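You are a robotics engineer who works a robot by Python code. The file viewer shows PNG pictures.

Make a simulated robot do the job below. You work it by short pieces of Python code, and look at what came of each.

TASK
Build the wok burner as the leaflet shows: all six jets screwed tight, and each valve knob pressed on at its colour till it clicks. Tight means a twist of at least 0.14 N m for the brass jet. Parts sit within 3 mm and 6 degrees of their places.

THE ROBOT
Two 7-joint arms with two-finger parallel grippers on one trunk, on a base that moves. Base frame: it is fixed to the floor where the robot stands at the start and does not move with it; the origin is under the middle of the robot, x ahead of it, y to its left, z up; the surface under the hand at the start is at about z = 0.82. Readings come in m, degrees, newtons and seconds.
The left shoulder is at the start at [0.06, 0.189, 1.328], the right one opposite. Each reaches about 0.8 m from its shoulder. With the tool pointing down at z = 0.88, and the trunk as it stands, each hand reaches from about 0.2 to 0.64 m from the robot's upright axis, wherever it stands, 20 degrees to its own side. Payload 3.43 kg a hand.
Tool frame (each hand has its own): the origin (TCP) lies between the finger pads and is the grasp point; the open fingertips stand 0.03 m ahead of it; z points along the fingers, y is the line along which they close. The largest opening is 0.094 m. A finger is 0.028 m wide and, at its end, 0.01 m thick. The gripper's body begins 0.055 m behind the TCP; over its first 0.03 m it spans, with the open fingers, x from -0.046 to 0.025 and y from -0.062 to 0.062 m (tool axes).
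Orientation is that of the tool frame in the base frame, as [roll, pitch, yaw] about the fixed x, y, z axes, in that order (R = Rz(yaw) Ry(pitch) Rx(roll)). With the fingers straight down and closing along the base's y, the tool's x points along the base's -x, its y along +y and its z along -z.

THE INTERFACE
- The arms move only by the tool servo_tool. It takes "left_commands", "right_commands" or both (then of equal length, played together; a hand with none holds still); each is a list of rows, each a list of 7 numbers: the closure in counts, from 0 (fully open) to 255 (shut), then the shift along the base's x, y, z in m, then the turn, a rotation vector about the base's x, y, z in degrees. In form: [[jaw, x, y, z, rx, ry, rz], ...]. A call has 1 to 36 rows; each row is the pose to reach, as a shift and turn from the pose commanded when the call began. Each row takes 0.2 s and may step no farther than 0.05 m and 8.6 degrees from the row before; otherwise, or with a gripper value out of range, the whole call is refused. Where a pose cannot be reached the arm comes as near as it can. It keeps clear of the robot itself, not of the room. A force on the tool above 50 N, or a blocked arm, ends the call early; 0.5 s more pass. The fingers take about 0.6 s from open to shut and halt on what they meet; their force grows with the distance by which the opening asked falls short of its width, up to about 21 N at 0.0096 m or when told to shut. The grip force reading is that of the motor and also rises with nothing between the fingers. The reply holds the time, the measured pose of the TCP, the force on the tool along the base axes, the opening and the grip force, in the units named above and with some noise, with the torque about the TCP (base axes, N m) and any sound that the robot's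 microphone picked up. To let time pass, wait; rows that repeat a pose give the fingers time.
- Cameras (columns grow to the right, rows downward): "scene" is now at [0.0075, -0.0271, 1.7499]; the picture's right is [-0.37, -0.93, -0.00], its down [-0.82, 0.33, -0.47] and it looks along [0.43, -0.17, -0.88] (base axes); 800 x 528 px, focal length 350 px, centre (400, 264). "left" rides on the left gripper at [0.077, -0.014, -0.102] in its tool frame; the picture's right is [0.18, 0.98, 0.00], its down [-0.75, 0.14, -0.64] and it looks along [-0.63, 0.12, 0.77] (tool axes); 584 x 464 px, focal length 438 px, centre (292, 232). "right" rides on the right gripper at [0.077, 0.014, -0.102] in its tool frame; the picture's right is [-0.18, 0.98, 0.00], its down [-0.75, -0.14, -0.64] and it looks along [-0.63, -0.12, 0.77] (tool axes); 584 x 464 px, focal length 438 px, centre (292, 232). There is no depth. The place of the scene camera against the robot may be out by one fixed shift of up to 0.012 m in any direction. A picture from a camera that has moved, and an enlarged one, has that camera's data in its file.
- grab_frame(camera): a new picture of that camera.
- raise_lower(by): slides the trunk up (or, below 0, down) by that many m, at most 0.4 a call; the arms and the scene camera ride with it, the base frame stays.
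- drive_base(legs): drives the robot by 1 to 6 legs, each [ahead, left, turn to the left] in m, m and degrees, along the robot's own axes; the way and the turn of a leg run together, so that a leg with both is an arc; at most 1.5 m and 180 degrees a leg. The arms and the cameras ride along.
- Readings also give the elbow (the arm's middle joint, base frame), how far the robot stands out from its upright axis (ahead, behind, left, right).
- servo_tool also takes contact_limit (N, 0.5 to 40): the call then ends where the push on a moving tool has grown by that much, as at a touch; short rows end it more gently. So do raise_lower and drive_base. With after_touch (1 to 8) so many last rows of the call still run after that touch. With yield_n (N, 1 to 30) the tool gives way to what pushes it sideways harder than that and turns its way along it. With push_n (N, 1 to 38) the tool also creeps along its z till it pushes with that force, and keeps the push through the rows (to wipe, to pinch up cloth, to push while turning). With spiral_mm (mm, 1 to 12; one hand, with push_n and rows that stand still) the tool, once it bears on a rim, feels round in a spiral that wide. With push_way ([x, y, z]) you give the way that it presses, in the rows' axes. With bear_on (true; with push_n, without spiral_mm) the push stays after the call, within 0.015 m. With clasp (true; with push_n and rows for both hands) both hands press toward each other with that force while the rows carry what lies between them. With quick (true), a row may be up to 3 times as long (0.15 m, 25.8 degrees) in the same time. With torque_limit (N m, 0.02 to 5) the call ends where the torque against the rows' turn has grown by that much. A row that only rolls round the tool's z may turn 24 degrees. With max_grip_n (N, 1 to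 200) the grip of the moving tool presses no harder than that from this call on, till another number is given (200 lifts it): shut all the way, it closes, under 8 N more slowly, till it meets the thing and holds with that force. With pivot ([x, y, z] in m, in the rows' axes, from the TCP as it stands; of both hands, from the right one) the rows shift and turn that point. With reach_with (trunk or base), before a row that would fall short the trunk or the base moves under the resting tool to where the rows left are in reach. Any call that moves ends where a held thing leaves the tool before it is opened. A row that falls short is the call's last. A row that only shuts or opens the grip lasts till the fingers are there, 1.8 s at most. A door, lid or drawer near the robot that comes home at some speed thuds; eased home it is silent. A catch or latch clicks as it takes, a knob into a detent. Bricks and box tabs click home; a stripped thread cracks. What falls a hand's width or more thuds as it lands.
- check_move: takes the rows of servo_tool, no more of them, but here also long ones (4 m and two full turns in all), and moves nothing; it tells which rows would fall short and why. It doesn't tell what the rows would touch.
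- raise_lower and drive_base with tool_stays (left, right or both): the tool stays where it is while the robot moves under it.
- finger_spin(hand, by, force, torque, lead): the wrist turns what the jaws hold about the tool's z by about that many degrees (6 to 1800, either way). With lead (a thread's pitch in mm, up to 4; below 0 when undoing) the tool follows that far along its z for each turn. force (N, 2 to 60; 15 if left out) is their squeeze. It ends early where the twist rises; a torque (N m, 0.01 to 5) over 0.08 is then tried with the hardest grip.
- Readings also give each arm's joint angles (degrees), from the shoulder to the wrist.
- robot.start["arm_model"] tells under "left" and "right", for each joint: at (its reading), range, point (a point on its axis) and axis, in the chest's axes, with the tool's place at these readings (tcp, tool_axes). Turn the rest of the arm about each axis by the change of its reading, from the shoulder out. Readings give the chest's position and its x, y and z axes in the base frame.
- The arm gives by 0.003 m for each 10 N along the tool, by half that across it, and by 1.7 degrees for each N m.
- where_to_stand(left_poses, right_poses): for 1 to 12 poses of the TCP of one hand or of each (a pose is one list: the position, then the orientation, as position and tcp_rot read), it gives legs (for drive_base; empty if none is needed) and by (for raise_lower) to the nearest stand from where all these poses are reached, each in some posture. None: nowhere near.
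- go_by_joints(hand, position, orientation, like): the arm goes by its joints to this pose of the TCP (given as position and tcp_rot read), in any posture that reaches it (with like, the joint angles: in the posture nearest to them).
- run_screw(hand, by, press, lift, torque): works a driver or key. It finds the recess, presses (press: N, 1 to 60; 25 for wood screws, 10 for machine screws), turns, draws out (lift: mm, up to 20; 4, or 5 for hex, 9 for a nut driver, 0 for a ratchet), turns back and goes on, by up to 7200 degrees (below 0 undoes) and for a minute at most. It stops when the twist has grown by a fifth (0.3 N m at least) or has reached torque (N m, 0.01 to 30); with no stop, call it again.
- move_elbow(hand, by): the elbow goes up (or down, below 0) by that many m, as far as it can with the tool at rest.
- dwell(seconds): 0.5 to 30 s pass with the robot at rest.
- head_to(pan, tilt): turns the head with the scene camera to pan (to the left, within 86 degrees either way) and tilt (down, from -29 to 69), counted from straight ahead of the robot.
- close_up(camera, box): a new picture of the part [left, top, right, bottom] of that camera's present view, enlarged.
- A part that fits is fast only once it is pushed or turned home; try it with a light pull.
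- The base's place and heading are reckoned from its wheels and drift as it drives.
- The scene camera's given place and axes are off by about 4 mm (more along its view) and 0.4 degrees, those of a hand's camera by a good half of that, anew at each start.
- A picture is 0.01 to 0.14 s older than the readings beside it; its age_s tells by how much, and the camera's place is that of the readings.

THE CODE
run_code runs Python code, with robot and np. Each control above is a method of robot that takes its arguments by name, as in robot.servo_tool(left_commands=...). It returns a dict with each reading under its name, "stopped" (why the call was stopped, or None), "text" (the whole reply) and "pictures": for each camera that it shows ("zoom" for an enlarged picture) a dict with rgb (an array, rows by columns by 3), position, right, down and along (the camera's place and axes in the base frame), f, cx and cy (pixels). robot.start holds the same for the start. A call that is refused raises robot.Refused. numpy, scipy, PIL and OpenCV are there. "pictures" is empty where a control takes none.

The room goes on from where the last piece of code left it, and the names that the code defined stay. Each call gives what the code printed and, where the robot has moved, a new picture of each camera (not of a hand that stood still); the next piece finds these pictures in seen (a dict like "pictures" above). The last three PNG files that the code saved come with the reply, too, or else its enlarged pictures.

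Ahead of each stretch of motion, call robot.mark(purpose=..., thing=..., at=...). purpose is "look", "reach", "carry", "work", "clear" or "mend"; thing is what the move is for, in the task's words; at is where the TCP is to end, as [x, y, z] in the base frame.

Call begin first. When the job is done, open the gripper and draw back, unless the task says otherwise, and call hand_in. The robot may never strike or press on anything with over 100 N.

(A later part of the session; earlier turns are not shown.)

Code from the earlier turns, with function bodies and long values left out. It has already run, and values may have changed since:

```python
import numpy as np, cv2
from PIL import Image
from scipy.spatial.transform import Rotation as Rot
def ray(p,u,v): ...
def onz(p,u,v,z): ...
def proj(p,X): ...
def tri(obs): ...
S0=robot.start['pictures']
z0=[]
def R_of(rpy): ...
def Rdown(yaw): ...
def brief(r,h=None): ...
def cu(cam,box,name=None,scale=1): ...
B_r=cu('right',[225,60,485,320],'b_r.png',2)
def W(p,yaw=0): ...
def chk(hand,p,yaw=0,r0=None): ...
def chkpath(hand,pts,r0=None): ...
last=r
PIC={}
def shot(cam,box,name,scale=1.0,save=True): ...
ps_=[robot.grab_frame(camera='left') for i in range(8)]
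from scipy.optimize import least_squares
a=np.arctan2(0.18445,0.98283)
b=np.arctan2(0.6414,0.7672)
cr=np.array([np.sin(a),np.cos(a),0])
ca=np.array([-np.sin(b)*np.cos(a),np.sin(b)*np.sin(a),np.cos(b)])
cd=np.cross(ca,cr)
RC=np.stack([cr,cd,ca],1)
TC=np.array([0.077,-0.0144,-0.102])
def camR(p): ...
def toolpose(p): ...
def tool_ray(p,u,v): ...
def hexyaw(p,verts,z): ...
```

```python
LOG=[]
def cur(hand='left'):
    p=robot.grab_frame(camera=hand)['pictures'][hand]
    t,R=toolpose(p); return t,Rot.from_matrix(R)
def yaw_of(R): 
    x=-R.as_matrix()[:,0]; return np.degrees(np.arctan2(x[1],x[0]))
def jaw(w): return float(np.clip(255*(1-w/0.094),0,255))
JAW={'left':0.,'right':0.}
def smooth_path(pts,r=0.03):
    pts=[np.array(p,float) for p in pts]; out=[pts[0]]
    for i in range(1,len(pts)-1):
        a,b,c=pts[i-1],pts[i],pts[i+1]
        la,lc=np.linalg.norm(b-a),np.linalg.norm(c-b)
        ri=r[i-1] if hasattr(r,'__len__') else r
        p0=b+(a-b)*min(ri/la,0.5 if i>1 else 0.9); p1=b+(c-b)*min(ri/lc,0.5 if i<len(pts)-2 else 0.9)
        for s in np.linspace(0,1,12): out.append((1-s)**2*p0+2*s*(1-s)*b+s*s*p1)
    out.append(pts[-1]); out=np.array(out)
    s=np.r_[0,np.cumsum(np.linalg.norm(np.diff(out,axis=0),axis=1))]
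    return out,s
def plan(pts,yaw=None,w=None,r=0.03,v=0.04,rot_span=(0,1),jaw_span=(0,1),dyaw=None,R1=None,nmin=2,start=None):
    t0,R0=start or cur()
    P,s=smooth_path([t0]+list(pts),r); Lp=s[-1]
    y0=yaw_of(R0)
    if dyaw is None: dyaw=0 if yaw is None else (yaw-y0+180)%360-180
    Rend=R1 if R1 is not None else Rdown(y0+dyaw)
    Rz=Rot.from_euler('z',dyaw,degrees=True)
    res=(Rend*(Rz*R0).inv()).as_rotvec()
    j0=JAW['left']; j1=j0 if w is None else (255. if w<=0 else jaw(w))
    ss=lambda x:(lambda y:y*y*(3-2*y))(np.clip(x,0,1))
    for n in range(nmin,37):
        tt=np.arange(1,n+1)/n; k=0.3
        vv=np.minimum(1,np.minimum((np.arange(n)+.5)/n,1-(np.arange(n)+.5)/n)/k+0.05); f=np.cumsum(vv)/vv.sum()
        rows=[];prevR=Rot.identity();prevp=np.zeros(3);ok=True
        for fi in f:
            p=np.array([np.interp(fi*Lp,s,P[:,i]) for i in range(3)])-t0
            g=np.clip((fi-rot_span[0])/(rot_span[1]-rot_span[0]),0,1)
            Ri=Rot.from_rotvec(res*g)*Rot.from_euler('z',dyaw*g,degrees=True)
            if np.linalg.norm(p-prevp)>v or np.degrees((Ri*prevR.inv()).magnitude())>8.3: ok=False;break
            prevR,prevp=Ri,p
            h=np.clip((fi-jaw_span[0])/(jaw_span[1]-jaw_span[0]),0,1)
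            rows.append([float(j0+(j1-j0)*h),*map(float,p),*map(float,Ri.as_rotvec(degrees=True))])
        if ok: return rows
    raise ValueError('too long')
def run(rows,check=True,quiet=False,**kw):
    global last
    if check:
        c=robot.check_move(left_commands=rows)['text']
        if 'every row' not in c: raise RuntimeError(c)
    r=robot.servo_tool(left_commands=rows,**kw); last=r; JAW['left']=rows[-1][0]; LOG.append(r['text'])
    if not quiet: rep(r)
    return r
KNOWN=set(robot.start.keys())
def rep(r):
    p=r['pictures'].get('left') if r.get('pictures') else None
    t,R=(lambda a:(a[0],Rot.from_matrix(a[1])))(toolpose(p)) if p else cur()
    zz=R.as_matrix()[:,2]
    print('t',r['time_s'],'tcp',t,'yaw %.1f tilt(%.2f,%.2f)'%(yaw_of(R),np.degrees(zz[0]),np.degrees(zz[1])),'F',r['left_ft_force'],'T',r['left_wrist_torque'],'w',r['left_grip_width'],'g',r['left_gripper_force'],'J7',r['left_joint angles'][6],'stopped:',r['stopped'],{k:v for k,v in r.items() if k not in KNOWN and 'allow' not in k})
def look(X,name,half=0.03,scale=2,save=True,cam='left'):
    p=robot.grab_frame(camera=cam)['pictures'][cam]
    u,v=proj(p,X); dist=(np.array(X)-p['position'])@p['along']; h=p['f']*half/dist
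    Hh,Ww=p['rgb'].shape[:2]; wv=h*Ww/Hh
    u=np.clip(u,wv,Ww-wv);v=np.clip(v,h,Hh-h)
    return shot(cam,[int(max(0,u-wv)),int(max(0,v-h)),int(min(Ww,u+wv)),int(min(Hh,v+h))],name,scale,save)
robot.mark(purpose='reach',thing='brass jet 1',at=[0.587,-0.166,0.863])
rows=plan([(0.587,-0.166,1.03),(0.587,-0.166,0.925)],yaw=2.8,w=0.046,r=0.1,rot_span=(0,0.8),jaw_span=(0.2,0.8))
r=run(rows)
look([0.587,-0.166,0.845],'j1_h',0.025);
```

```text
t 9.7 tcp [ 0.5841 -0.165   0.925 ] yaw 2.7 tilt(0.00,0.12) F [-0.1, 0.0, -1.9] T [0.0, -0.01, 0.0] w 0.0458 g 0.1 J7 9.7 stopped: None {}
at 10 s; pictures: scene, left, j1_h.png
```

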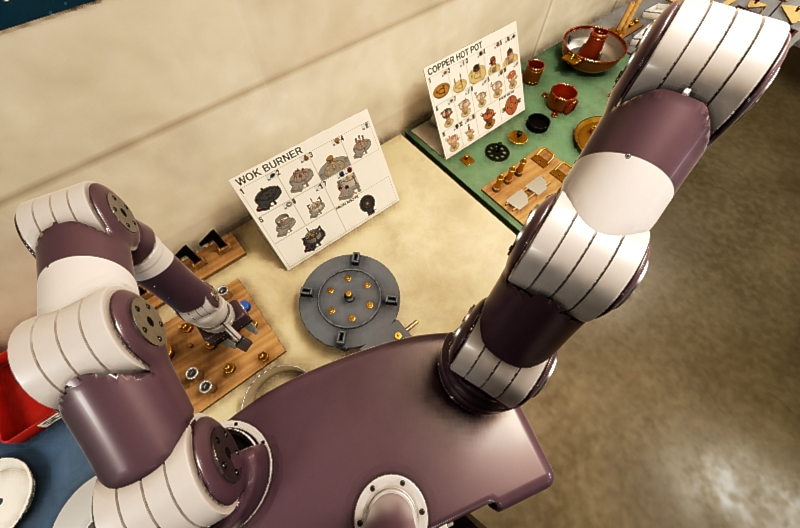

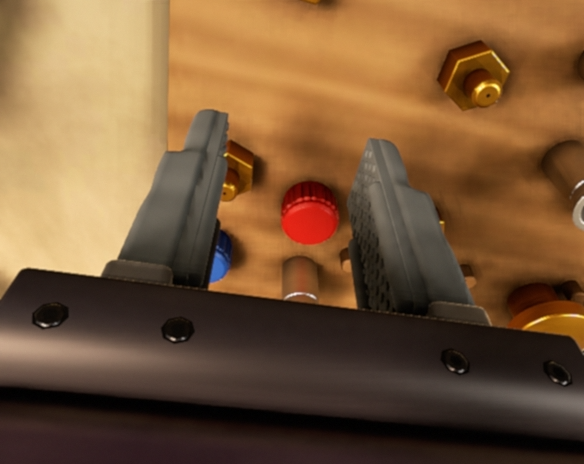

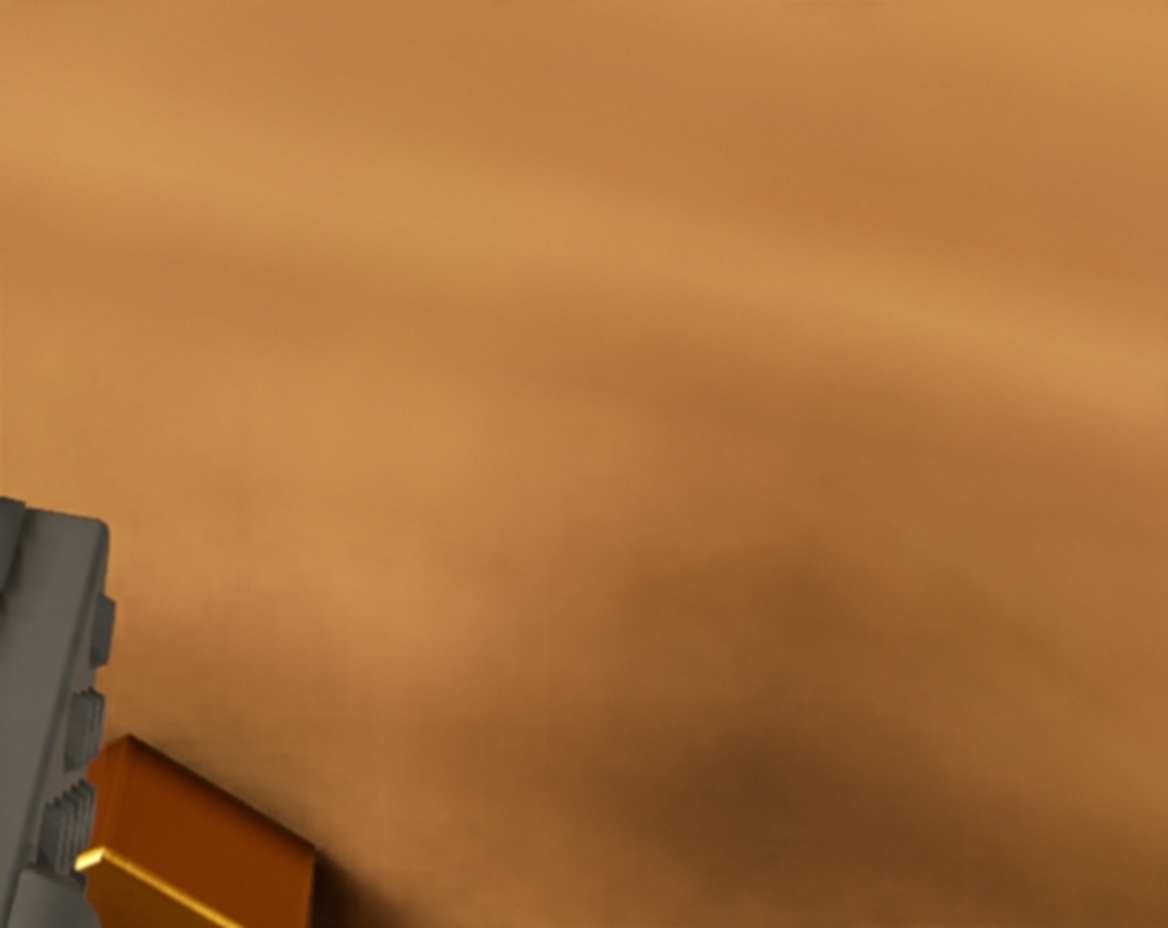

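```python
shot('left',[420,25,560,135],'h1_a',2)
shot('left',[190,120,370,300],'h1_b',2)
full=shot('left',[0,0,584,464],'h1_full',2)
print({k:v for k,v in full.items() if k not in('rgb','last')})
print(last['text'])
print(tri([(PIC['lA_p'],1037/2,73/2),(full,488,94)]))
print(tri([(PIC['lA_p'],657/2,511/2),(full,309,221)]))
```

```text
{'position': array([ 0.5079, -0.1832,  1.027 ]), 'right': array([-0.2303,  0.9731,  0.0021]), 'down': array([0.7466, 0.1753, 0.6418]), 'along': array([ 0.6242,  0.1494, -0.7669]), 'f': 438.2, 'cx': 292.0, 'cy': 232.0, 'age_s': 0.038, 'cam': 'left', 'scale': 2}
time_s: 9.7
left_position: [0.5841, -0.165, 0.9248]
left_tcp_rot: [180.0, 0.0, -177.4]
left_ft_force: [-0.1, 0.0, -1.9]
left_wrist_torque: [0.0, -0.01, 0.0]
left_grip_width: 0.0458
left_gripper_force: 0.1
left_joint angles: [7.7, 59.5, 20.8, 103.3, 0.6, -3.7, 9.7]
left_elbow: [0.5628, -0.1595, 1.4041]
right_position: [0.2827, -0.7963, 1.1402]
right_tcp_rot: [179.9, -0.2, 164.7]
right_ft_force: [-0.1, -0.5, 0.0]
right_wrist_torque: [0.01, -0.01, 0.01]
right_grip_width: 0.0939
right_gripper_force: 0.1
right_joint angles: [55.0, 20.7, 19.2, 115.4, 0.0, 24.7, -55.0]
right_elbow: [0.2326, -0.6588, 1.5797]
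left joints allow a turn about the tool's z of: [340.0, -160.0]
trunk travel left (down, up): [-0.9, 0.09]
robot x, y, heading: [0.1588, -0.2891, -15.4]
stands out: [0.44, 0.253, 0.284, 0.521]
chest position: [0.1643, -0.2891, 1.328]
chest axes: [[0.9645, -0.264, -0.0013], [0.264, 0.9645, 0.0006], [0.0011, -0.001, 1.0]]
head pan, tilt: [-21.8, 62.1]
(array([ 0.5987, -0.0152,  0.7199]), [array([-0. , -0.1]), array([-0.,  0.])])
(array([ 0.6492, -0.1395,  0.8424]), [array([-1.4, -1. ]), array([0.8, 1.1])])
at 10 s; pictures: h1_a.png, h1_b.png, h1_full.png
```

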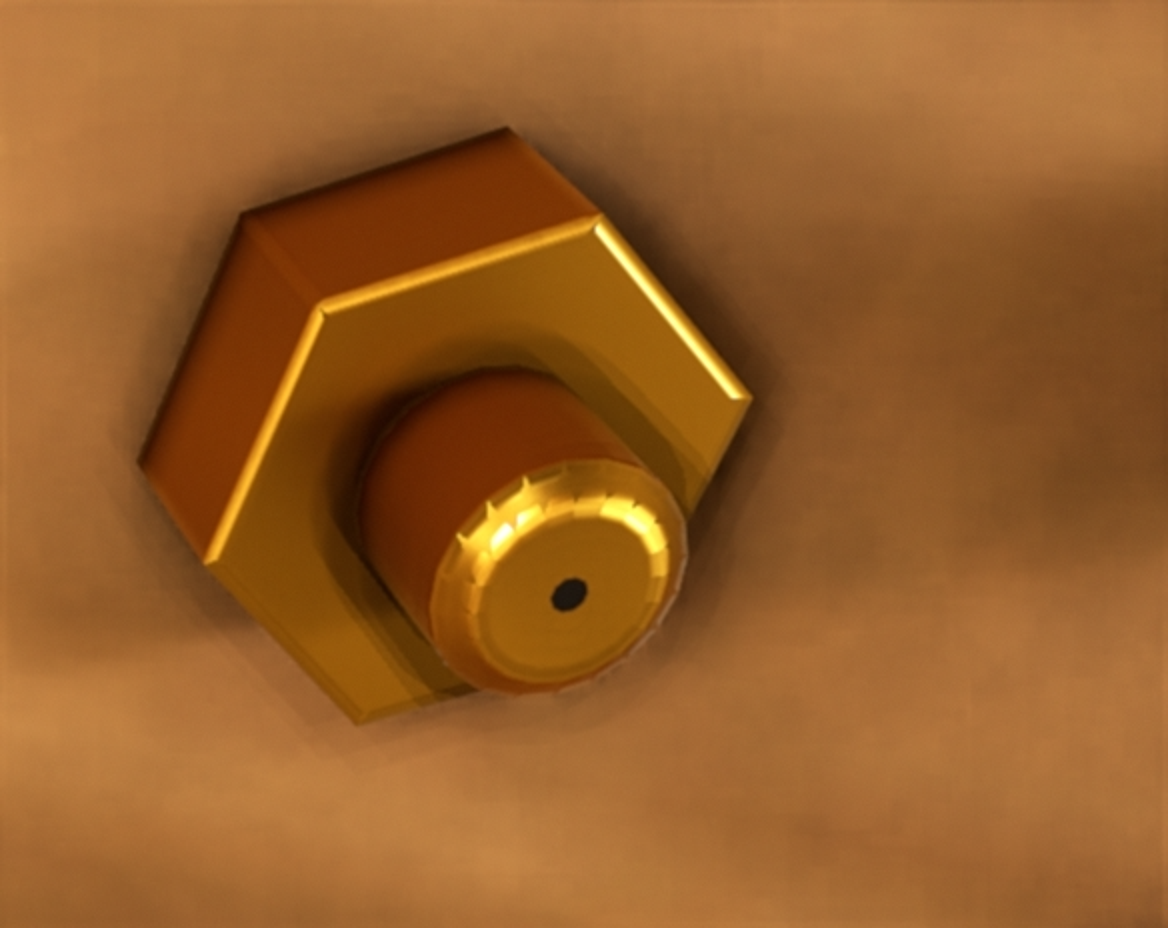

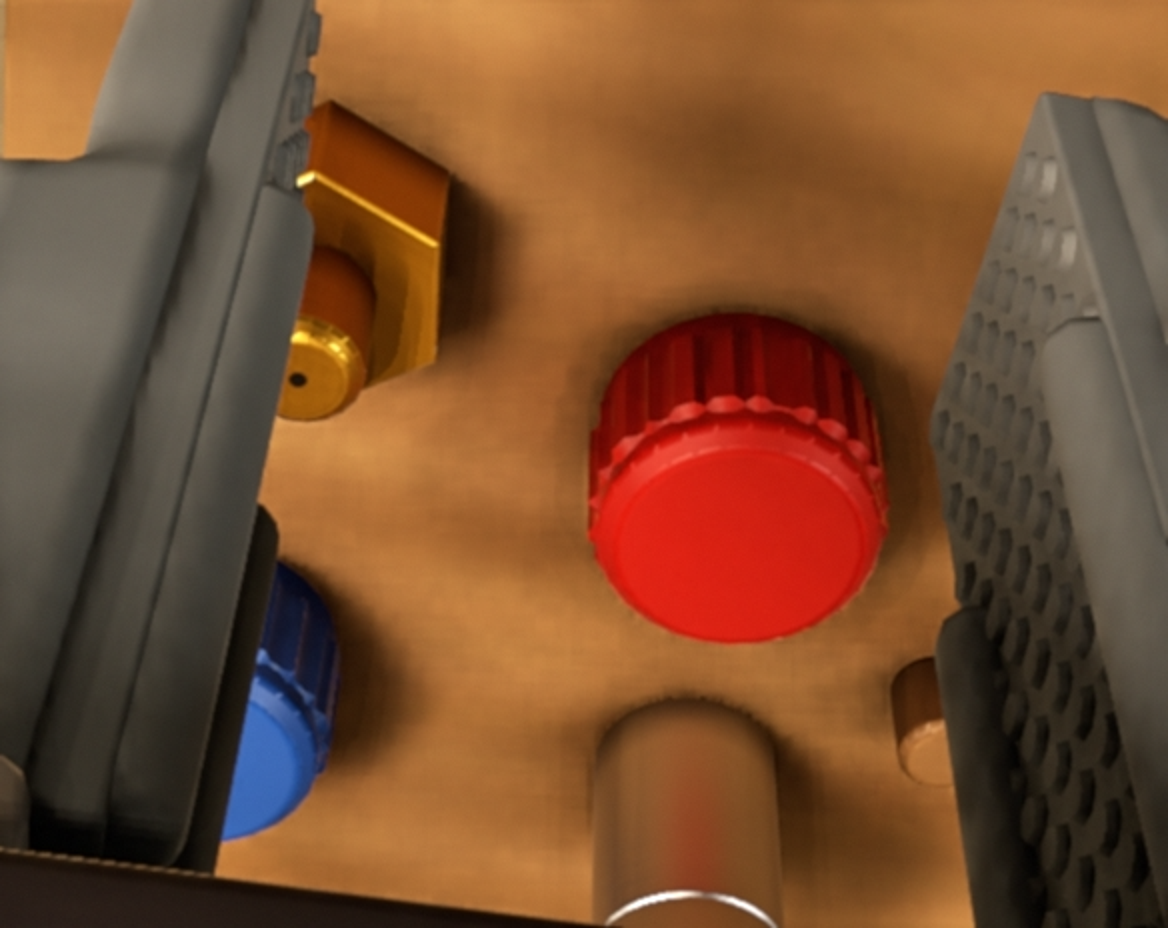

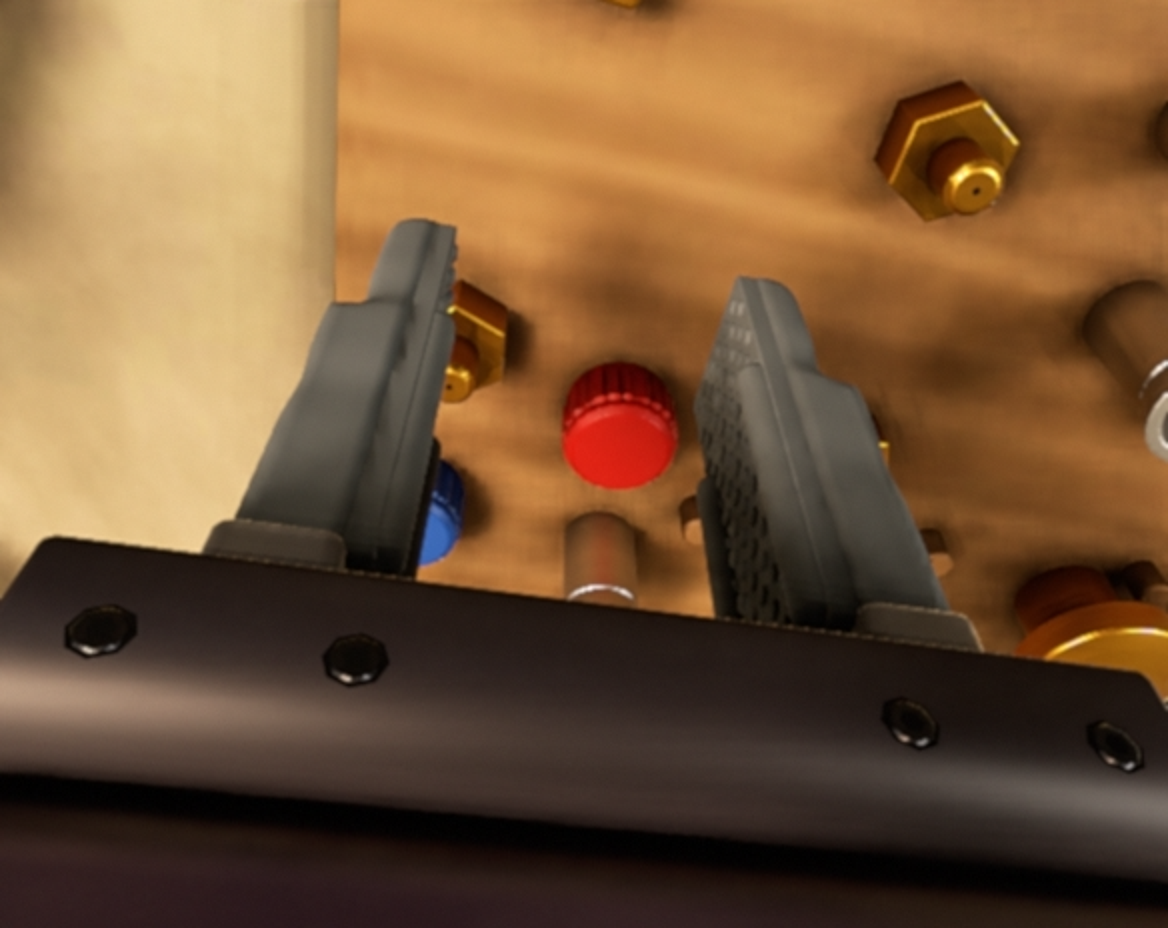

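```python
shot('scene',[150,270,300,420],'sB_board',2)
hb=PIC['h1_b'];ha=PIC['h1_a']
def onzs(n,u,v,z): p=PIC[n]; return onz(p,u/p['scale'],v/p['scale'],z)
def tris(*obs): return tri([(PIC[n],u/PIC[n]['scale'],v/PIC[n]['scale']) for n,u,v in obs])
print(onzs('h1_b',297,380,0.855),onzs('h1_a',569,594,0.855))
print(tris(('h1_b',735,540),('lA_p',657,512)))
print(hexyaw(ha,[(320,303),(600,214),(753,398),(358,726),(203,565)],0.843))
print([onzs('h1_b',u,v,0.843) for u,v in [(313,173),(440,243),(436,362)]])
```

```text
[ 0.6321 -0.1866  0.855 ] [ 0.5593 -0.0887  0.855 ]
(array([ 0.6483, -0.1402,  0.8458]), [array([-0.1, -0.2]), array([0.1, 0. ])])
(array([ 0.5574, -0.0923,  0.843 ]), np.float64(0.013144469357349035), np.float64(1.8358181420981758))
[array([ 0.6173, -0.1885,  0.843 ]), array([ 0.622 , -0.1758,  0.843 ]), array([ 0.6355, -0.1738,  0.843 ])]
at 10 s; pictures: sB_board.png
```

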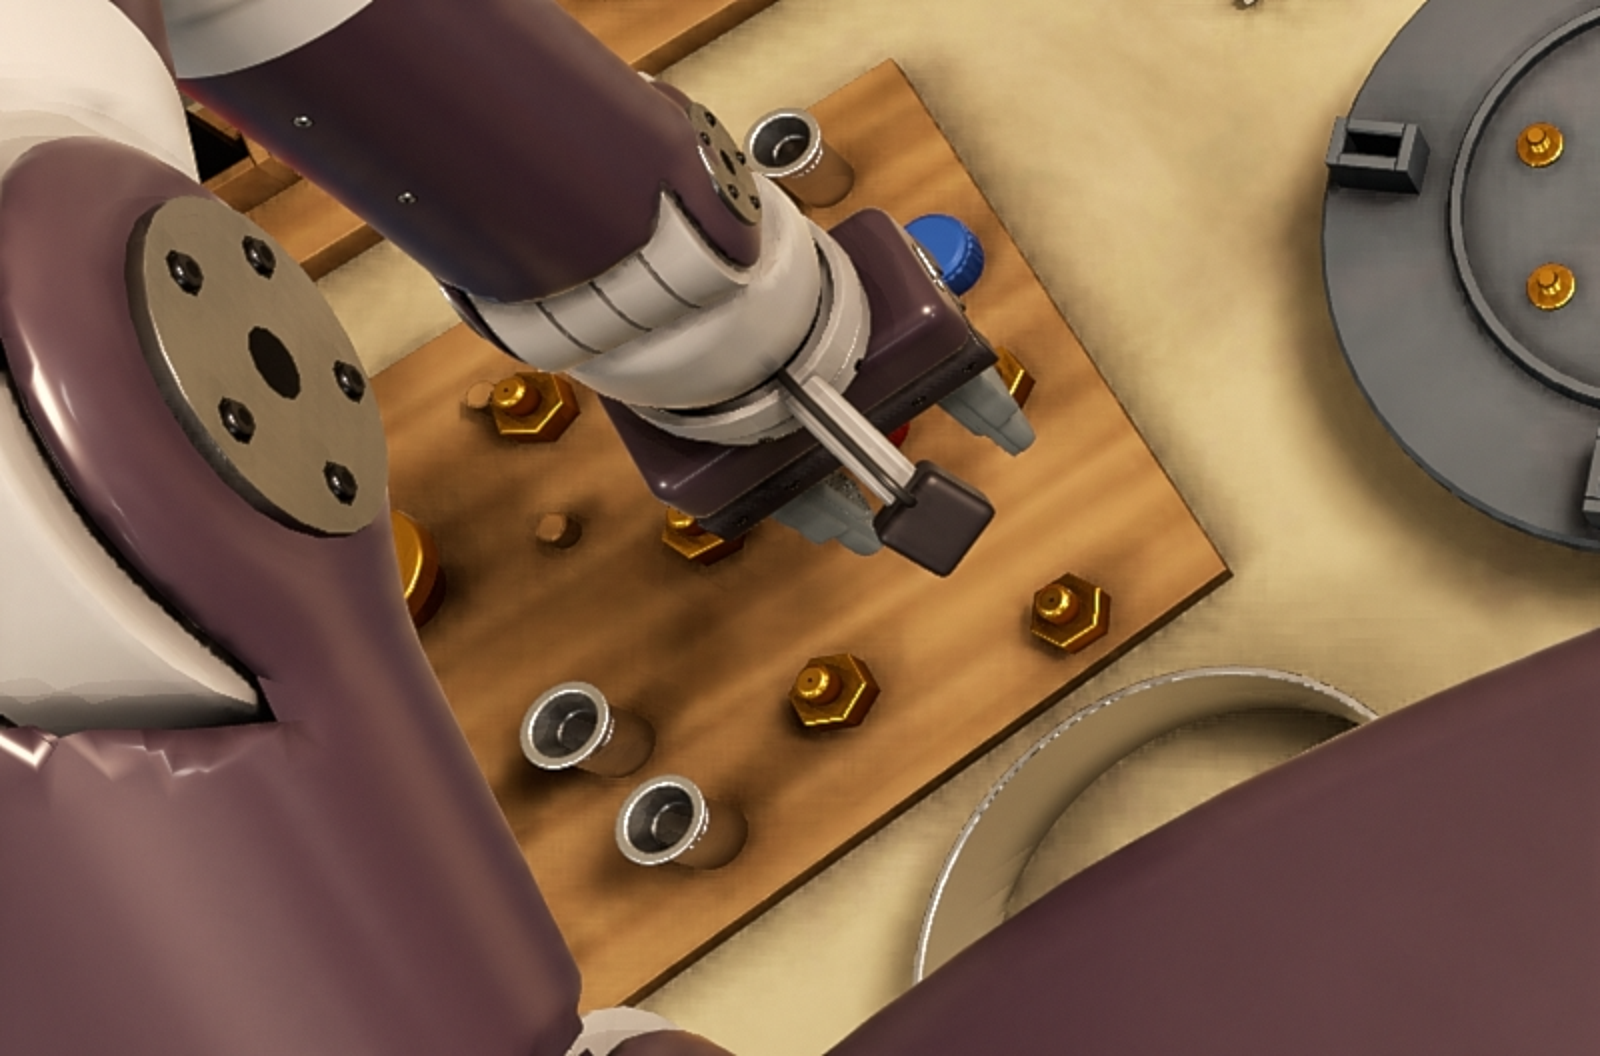

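```python
robot.mark(purpose='reach',thing='brass jet 1',at=[0.631,-0.1866,0.862])
rows=plan([(0.631,-0.1866,0.905)],yaw=69,w=0.04)
r=run(rows)
look([0.631,-0.1866,0.845],'h2_j',0.022);
look([0.648,-0.140,0.845],'h2_r',0.03);
shot('left',[0,0,584,464],'h2_full',2);
```

```text
t 12.2 tcp [ 0.6317 -0.1848  0.9049] yaw 69.2 tilt(0.12,-0.04) F [0.4, 0.0, -0.7] T [-0.01, 0.03, 0.0] w 0.0406 g 0.1 J7 78.7 stopped: None {}
at 12 s; pictures: scene, left, h2_j.png, h2_r.png, h2_full.png
```

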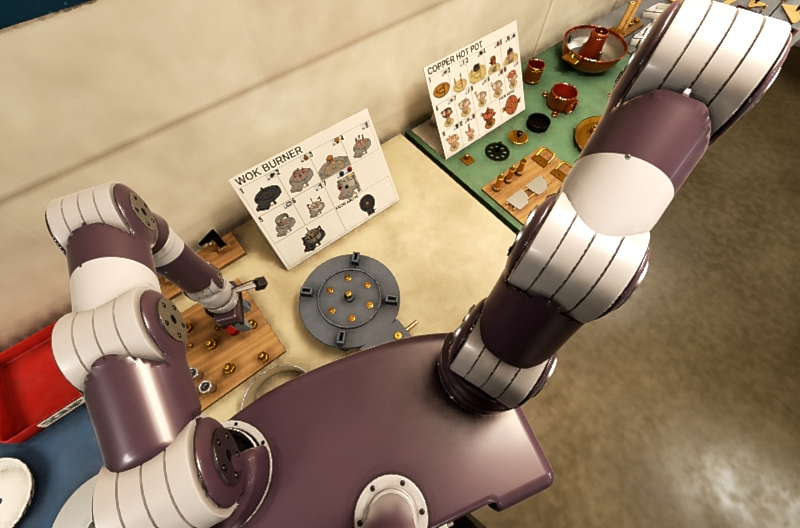

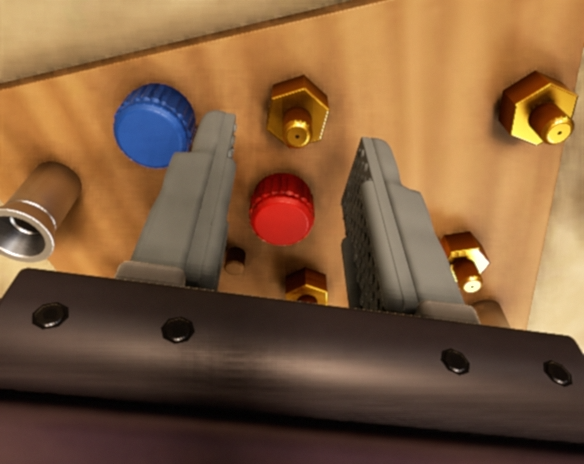

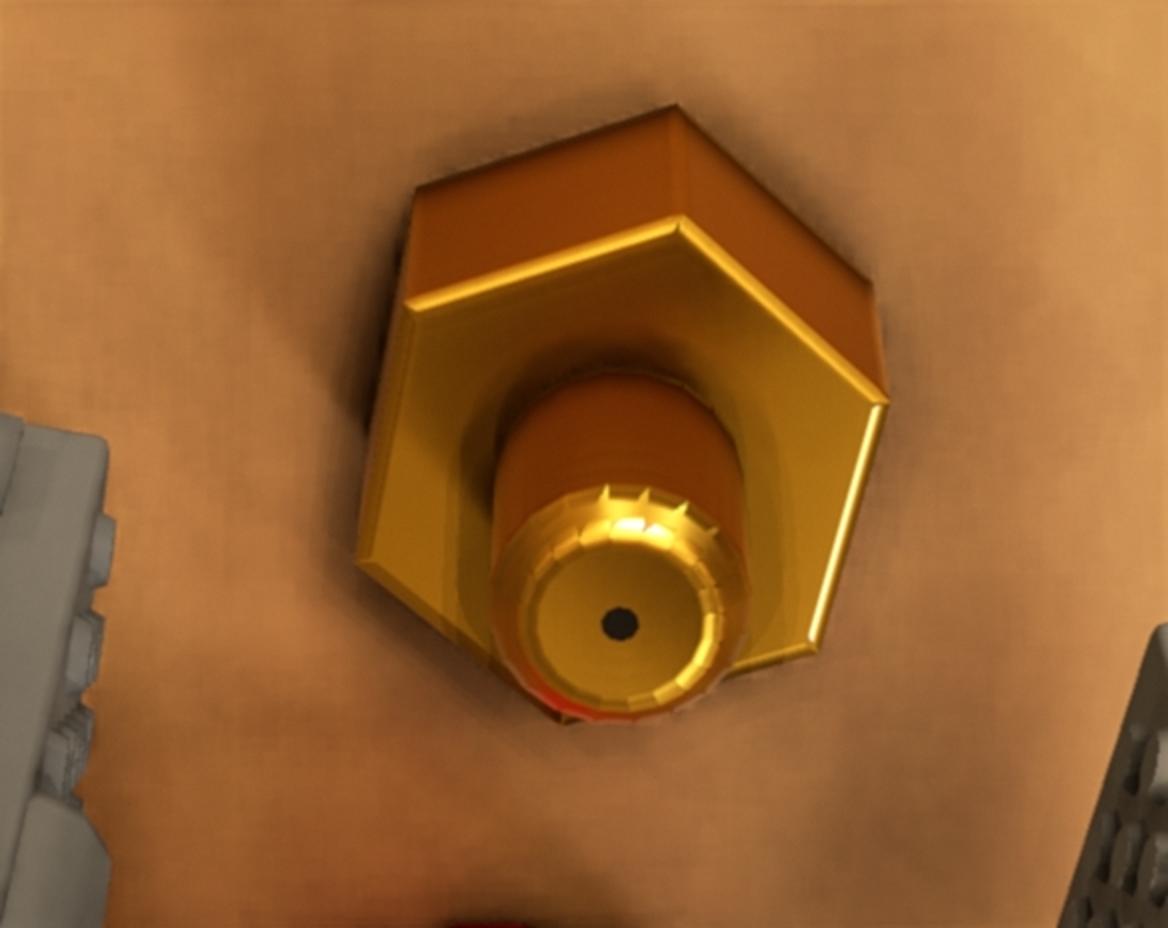

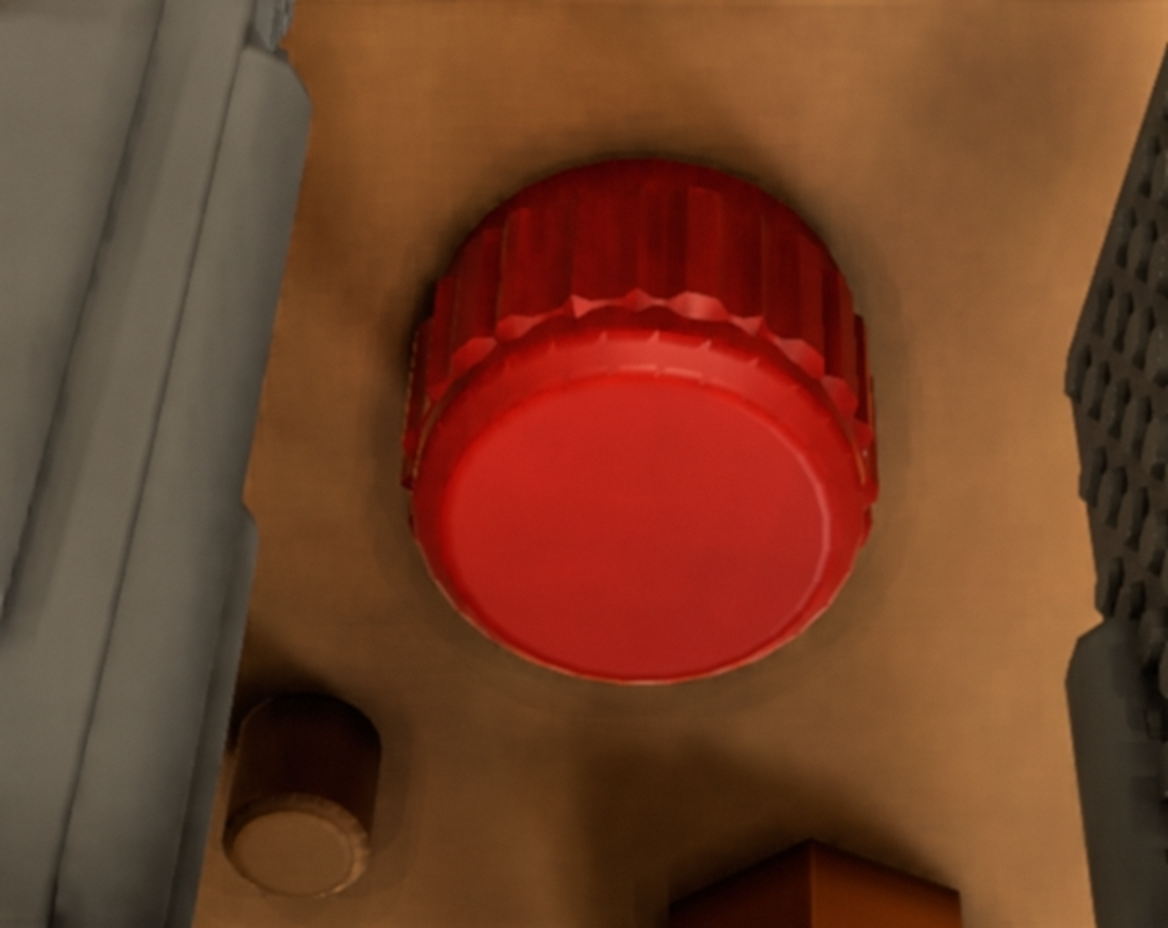

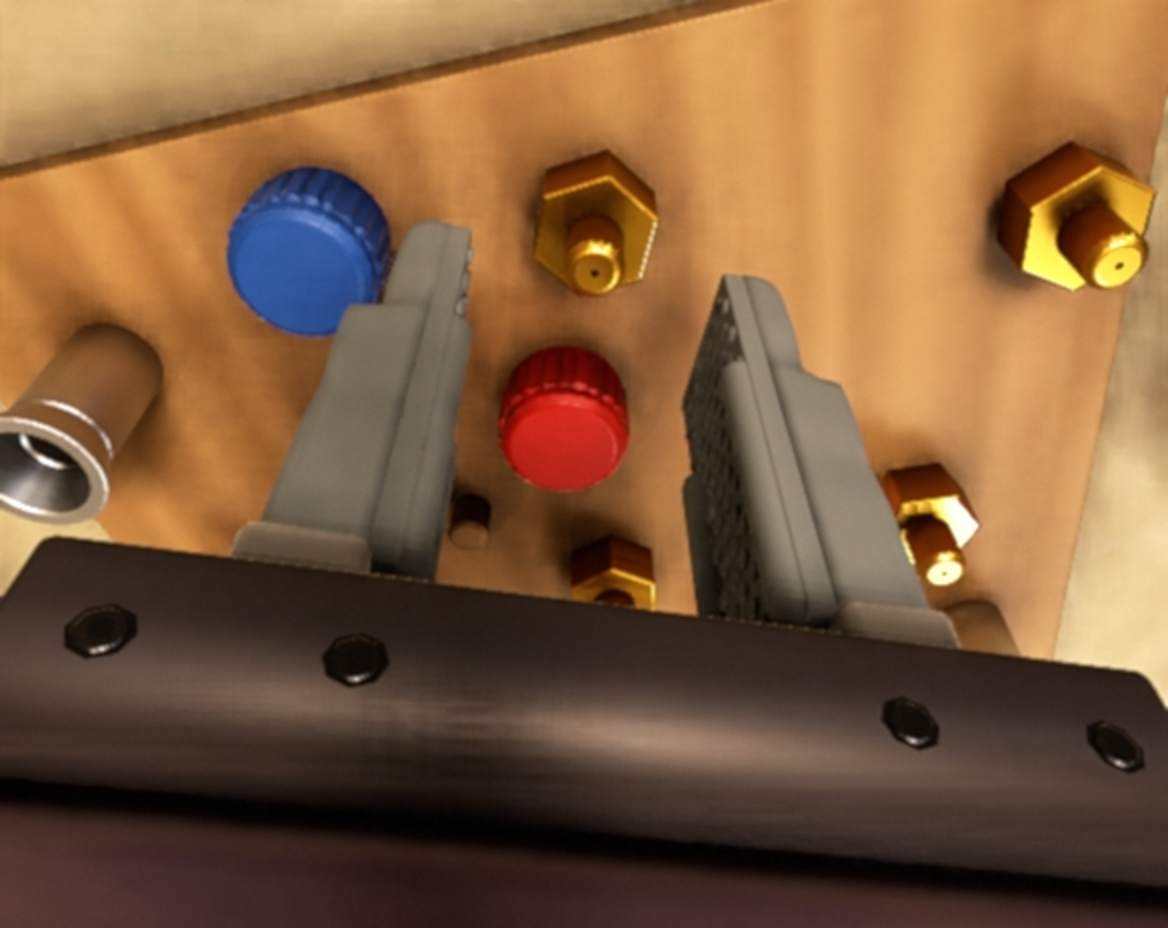

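```python
CAL=np.zeros(6)  # tool-frame shift (m), rotvec (rad) of the left camera
def campose(p,cal=None):
    cal=CAL if cal is None else cal
    t,R=p['tp'] if 'tp' in p else p.setdefault('tp',toolpose(p))
    return t+R@(TC+cal[:3]), R@Rot.from_rotvec(cal[3:]).as_matrix()@RC
def pj(p,X,cal=None):
    if isinstance(p,str): p=PIC[p]
    c,R=campose(p,cal); Y=(np.asarray(X,float)-c)@R
    return np.stack([p['cx']+p['f']*Y[...,0]/Y[...,2],p['cy']+p['f']*Y[...,1]/Y[...,2]],-1)*p.get('scale',1)
def rayc(p,u,v):
    if isinstance(p,str): p=PIC[p]
    c,R=campose(p); s=p.get('scale',1); d=R@np.array([(u/s-p['cx'])/p['f'],(v/s-p['cy'])/p['f'],1]); return c,d/np.linalg.norm(d)
def oz(p,u,v,z):
    c,d=rayc(p,u,v); return c+d*(z-c[2])/d[2]
def tr(*obs):
    A=np.zeros((3,3));b=np.zeros(3)
    for n,u,v in obs:
        o,d=rayc(n,u,v);M=np.eye(3)-np.outer(d,d);A+=M;b+=M@o
    X=np.linalg.solve(A,b); return X,[np.round(pj(n,X)-[u,v],1).tolist() for n,u,v in obs]
def toolpt(n,X): t,R=toolpose(PIC[n]); return t+R@np.array(X)
def hexv(x,y,th,R,z,a): return np.array([x+R*np.cos(np.radians(th+a)),y+R*np.sin(np.radians(th+a)),z])
def ba(show=True):
    def res(q):
        cal=q[:6]*1e-3; R,z0,z1,z2=q[6:10]*1e-3; j1=q[10:13]*[1e-3,1e-3,1]; j2=q[13:16]*[1e-3,1e-3,1]; pts=q[16:25].reshape(3,3)*1e-3; fw,fz=q[25:27]*1e-3
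        out=[]
        def o(n,X,u,v,s=2): out.extend((pj(n,X,cal)-[u,v])/s)
        o('h1_b',[*j1[:2],z2],297,380,1.5);o('h2_j',[*j1[:2],z2],619,623,1.5)
        o('lA_p',[*j2[:2],z2],1037,73,1);o('h1_a',[*j2[:2],z2],569,594,1.5);o('h2_full',[*j2[:2],z2],943,573,1)
        for n,z,a,u,v in [('h1_b',z1,180,313,173),('h1_b',z1,120,440,243),('h1_b',z1,60,436,362),('h1_b',z0,180,330,101),('h1_b',z0,120,452,175),
            ('h2_j',z1,240,682,214),('h2_j',z1,180,889,401),('h2_j',z1,120,818,653),('h2_j',z1,0,354,564),('h2_j',z1,300,404,301),('h2_j',z0,240,676,103),('h2_j',z0,180,873,281),('h2_j',z0,300,415,188)]:
            o(n,hexv(*j1,R,z,a),u,v,4)
        for n,z,a,u,v in [('h1_a',z1,180,600,214),('h1_a',z1,240,320,303),('h1_a',z1,300,203,565),('h1_a',z1,120,753,398),('h1_a',z1,0,358,726),('h1_a',z0,180,510,126),('h1_a',z0,240,241,212),('h1_a',z0,300,137,462)]:
            o(n,hexv(*j2,R,z,a),u,v,4)
        for n,i,u,v,s in [('lA_p',0,657,512,3),('h1_b',0,735,542,4),('h2_r',0,638,527,4),('lA_p',1,402,692,3),('h2_full',1,297,268,3),('lA_p',2,768,613,2),('h2_r',2,296,852,3)]:
            o(n,pts[i],u,v,s)
        for n,u,v,x,y in (('fA_1',672,88,1,-1),('fA_1',680,408,-1,-1),('fA_2',474,72,1,1),('fA_2',339,362,-1,1)):
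            o(n,toolpt(n,[x*fw,y*0.04705,fz]),u,v,6)
        out.extend(q[:3]/2.0);out.extend(q[3:6]/4.0);out.append((q[26]-30)/1.0)
        return np.array(out)
    q0=np.r_[np.zeros(6),13,828,843,857,631,-186,9,557,-92,2,648,-140,846,692,-192,846,675,-112,840,13.5,30]
    s=least_squares(res,q0); cov=np.linalg.inv(s.jac.T@s.jac)
    if show: print(s.x,'\n',np.sqrt(np.diag(cov)),'\n',np.round(s.fun,1))
    return s.x
q=ba()
```

```text
[   0.458     0.1945    0.1805    1.7172   -2.4936   -7.3321   13.3472  831.4932  845.1534  859.1121  629.1309 -185.5444    8.3084  557.3472
  -90.792     2.3058  643.6117 -140.8416  852.7524  689.1295 -189.892   845.171   675.055  -108.2928  844.2587   13.4602   29.974 ] 
 [0.3993 0.2766 1.0133 0.5624 1.5553 2.1334 0.0637 1.0125 0.9877 0.9717 0.1469 0.145  0.3141 0.2298 0.2942 0.3712 0.2977 0.413  1.1462 2.529  1.9794
 5.1696 0.5053 0.9625 1.5016 0.2592 0.9021] 
 [ 1.3 -0.3 -0.1 -0.4 -1.6 -0.8  0.1  0.5  3.1  0.9  0.8 -0.3  0.1  0.4 -0.1  0.   0.6 -0.3 -0.5 -1.1 -0.4 -0.1  0.1 -0.1  0.1 -0.2 -0.1 -0.5 -0.4
  0.1 -0.1 -0.1 -0.1  0.3 -0.3 -0.3  0.8  0.2 -0.4  0.4  0.4 -0.1 -0.2  0.1 -0.3  0.3 -0.2  0.4  0.2  0.4  0.   0.4  2.4 -0.8 -0.6  1.1  0.  -1.
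  0.5  0.7  0.4 -0.7  0.1  0.3  0.1 -0.1 -0.8 -0.3 -1.5 -0.6 -2.5  0.5 -2.3  1.2  0.2  0.1  0.1  0.4 -0.6 -1.8 -0. ]
at 12 s; pictures: none, as the robot has not moved
```

```python
from PIL import ImageDraw
CAL=q[:6]*1e-3
def circ(x,y,z,r,n=90,a0=0,a1=360):
    a=np.radians(np.linspace(a0,a1,n));return np.stack([x+r*np.cos(a),y+r*np.sin(a),np.full(n,z)],1)
def overlay(p,curves,name,crop=None,k=None,pf=None):
    if isinstance(p,str): p=PIC[p]
    s=p.get('scale',1); k=k or s
    im=Image.fromarray(p['rgb']).resize((int(p['rgb'].shape[1]*k),int(p['rgb'].shape[0]*k)),Image.BICUBIC);d=ImageDraw.Draw(im)
    cols=['#00ff00','#ff00ff','#00ffff','#ff0000','#ffffff','#0000ff']
    for i,c in enumerate(curves):
        uv=(pj(p,c)/s if (pf is None and p.get('cam')=='left') else proj(p,c))*k
        uv=np.atleast_2d(uv)
        if len(uv)==1: d.ellipse([uv[0,0]-3,uv[0,1]-3,uv[0,0]+3,uv[0,1]+3],outline=cols[i%6])
        else:
            for u,v in uv: d.ellipse([u-1,v-1,u+1,v+1],fill=cols[i%6])
    if crop: im=im.crop([int(c*k/s) for c in crop])
    im.save(name)
im=Image.fromarray(B_r['rgb']).crop((200,235,400,345)).resize((1600,880),Image.BICUBIC);im.save('c1.png')
im=Image.fromarray(z0[0]['rgb']).crop((220,240,380,440)).resize((960,1200),Image.BICUBIC);im.save('c2.png')
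look([0.557,-0.091,0.85],'h2_j2',0.03,save=False);look([0.53,-0.167,0.85],'h2_j0',0.025);
```

```text
at 12 s; pictures: c1.png, c2.png, h2_j0.png
```

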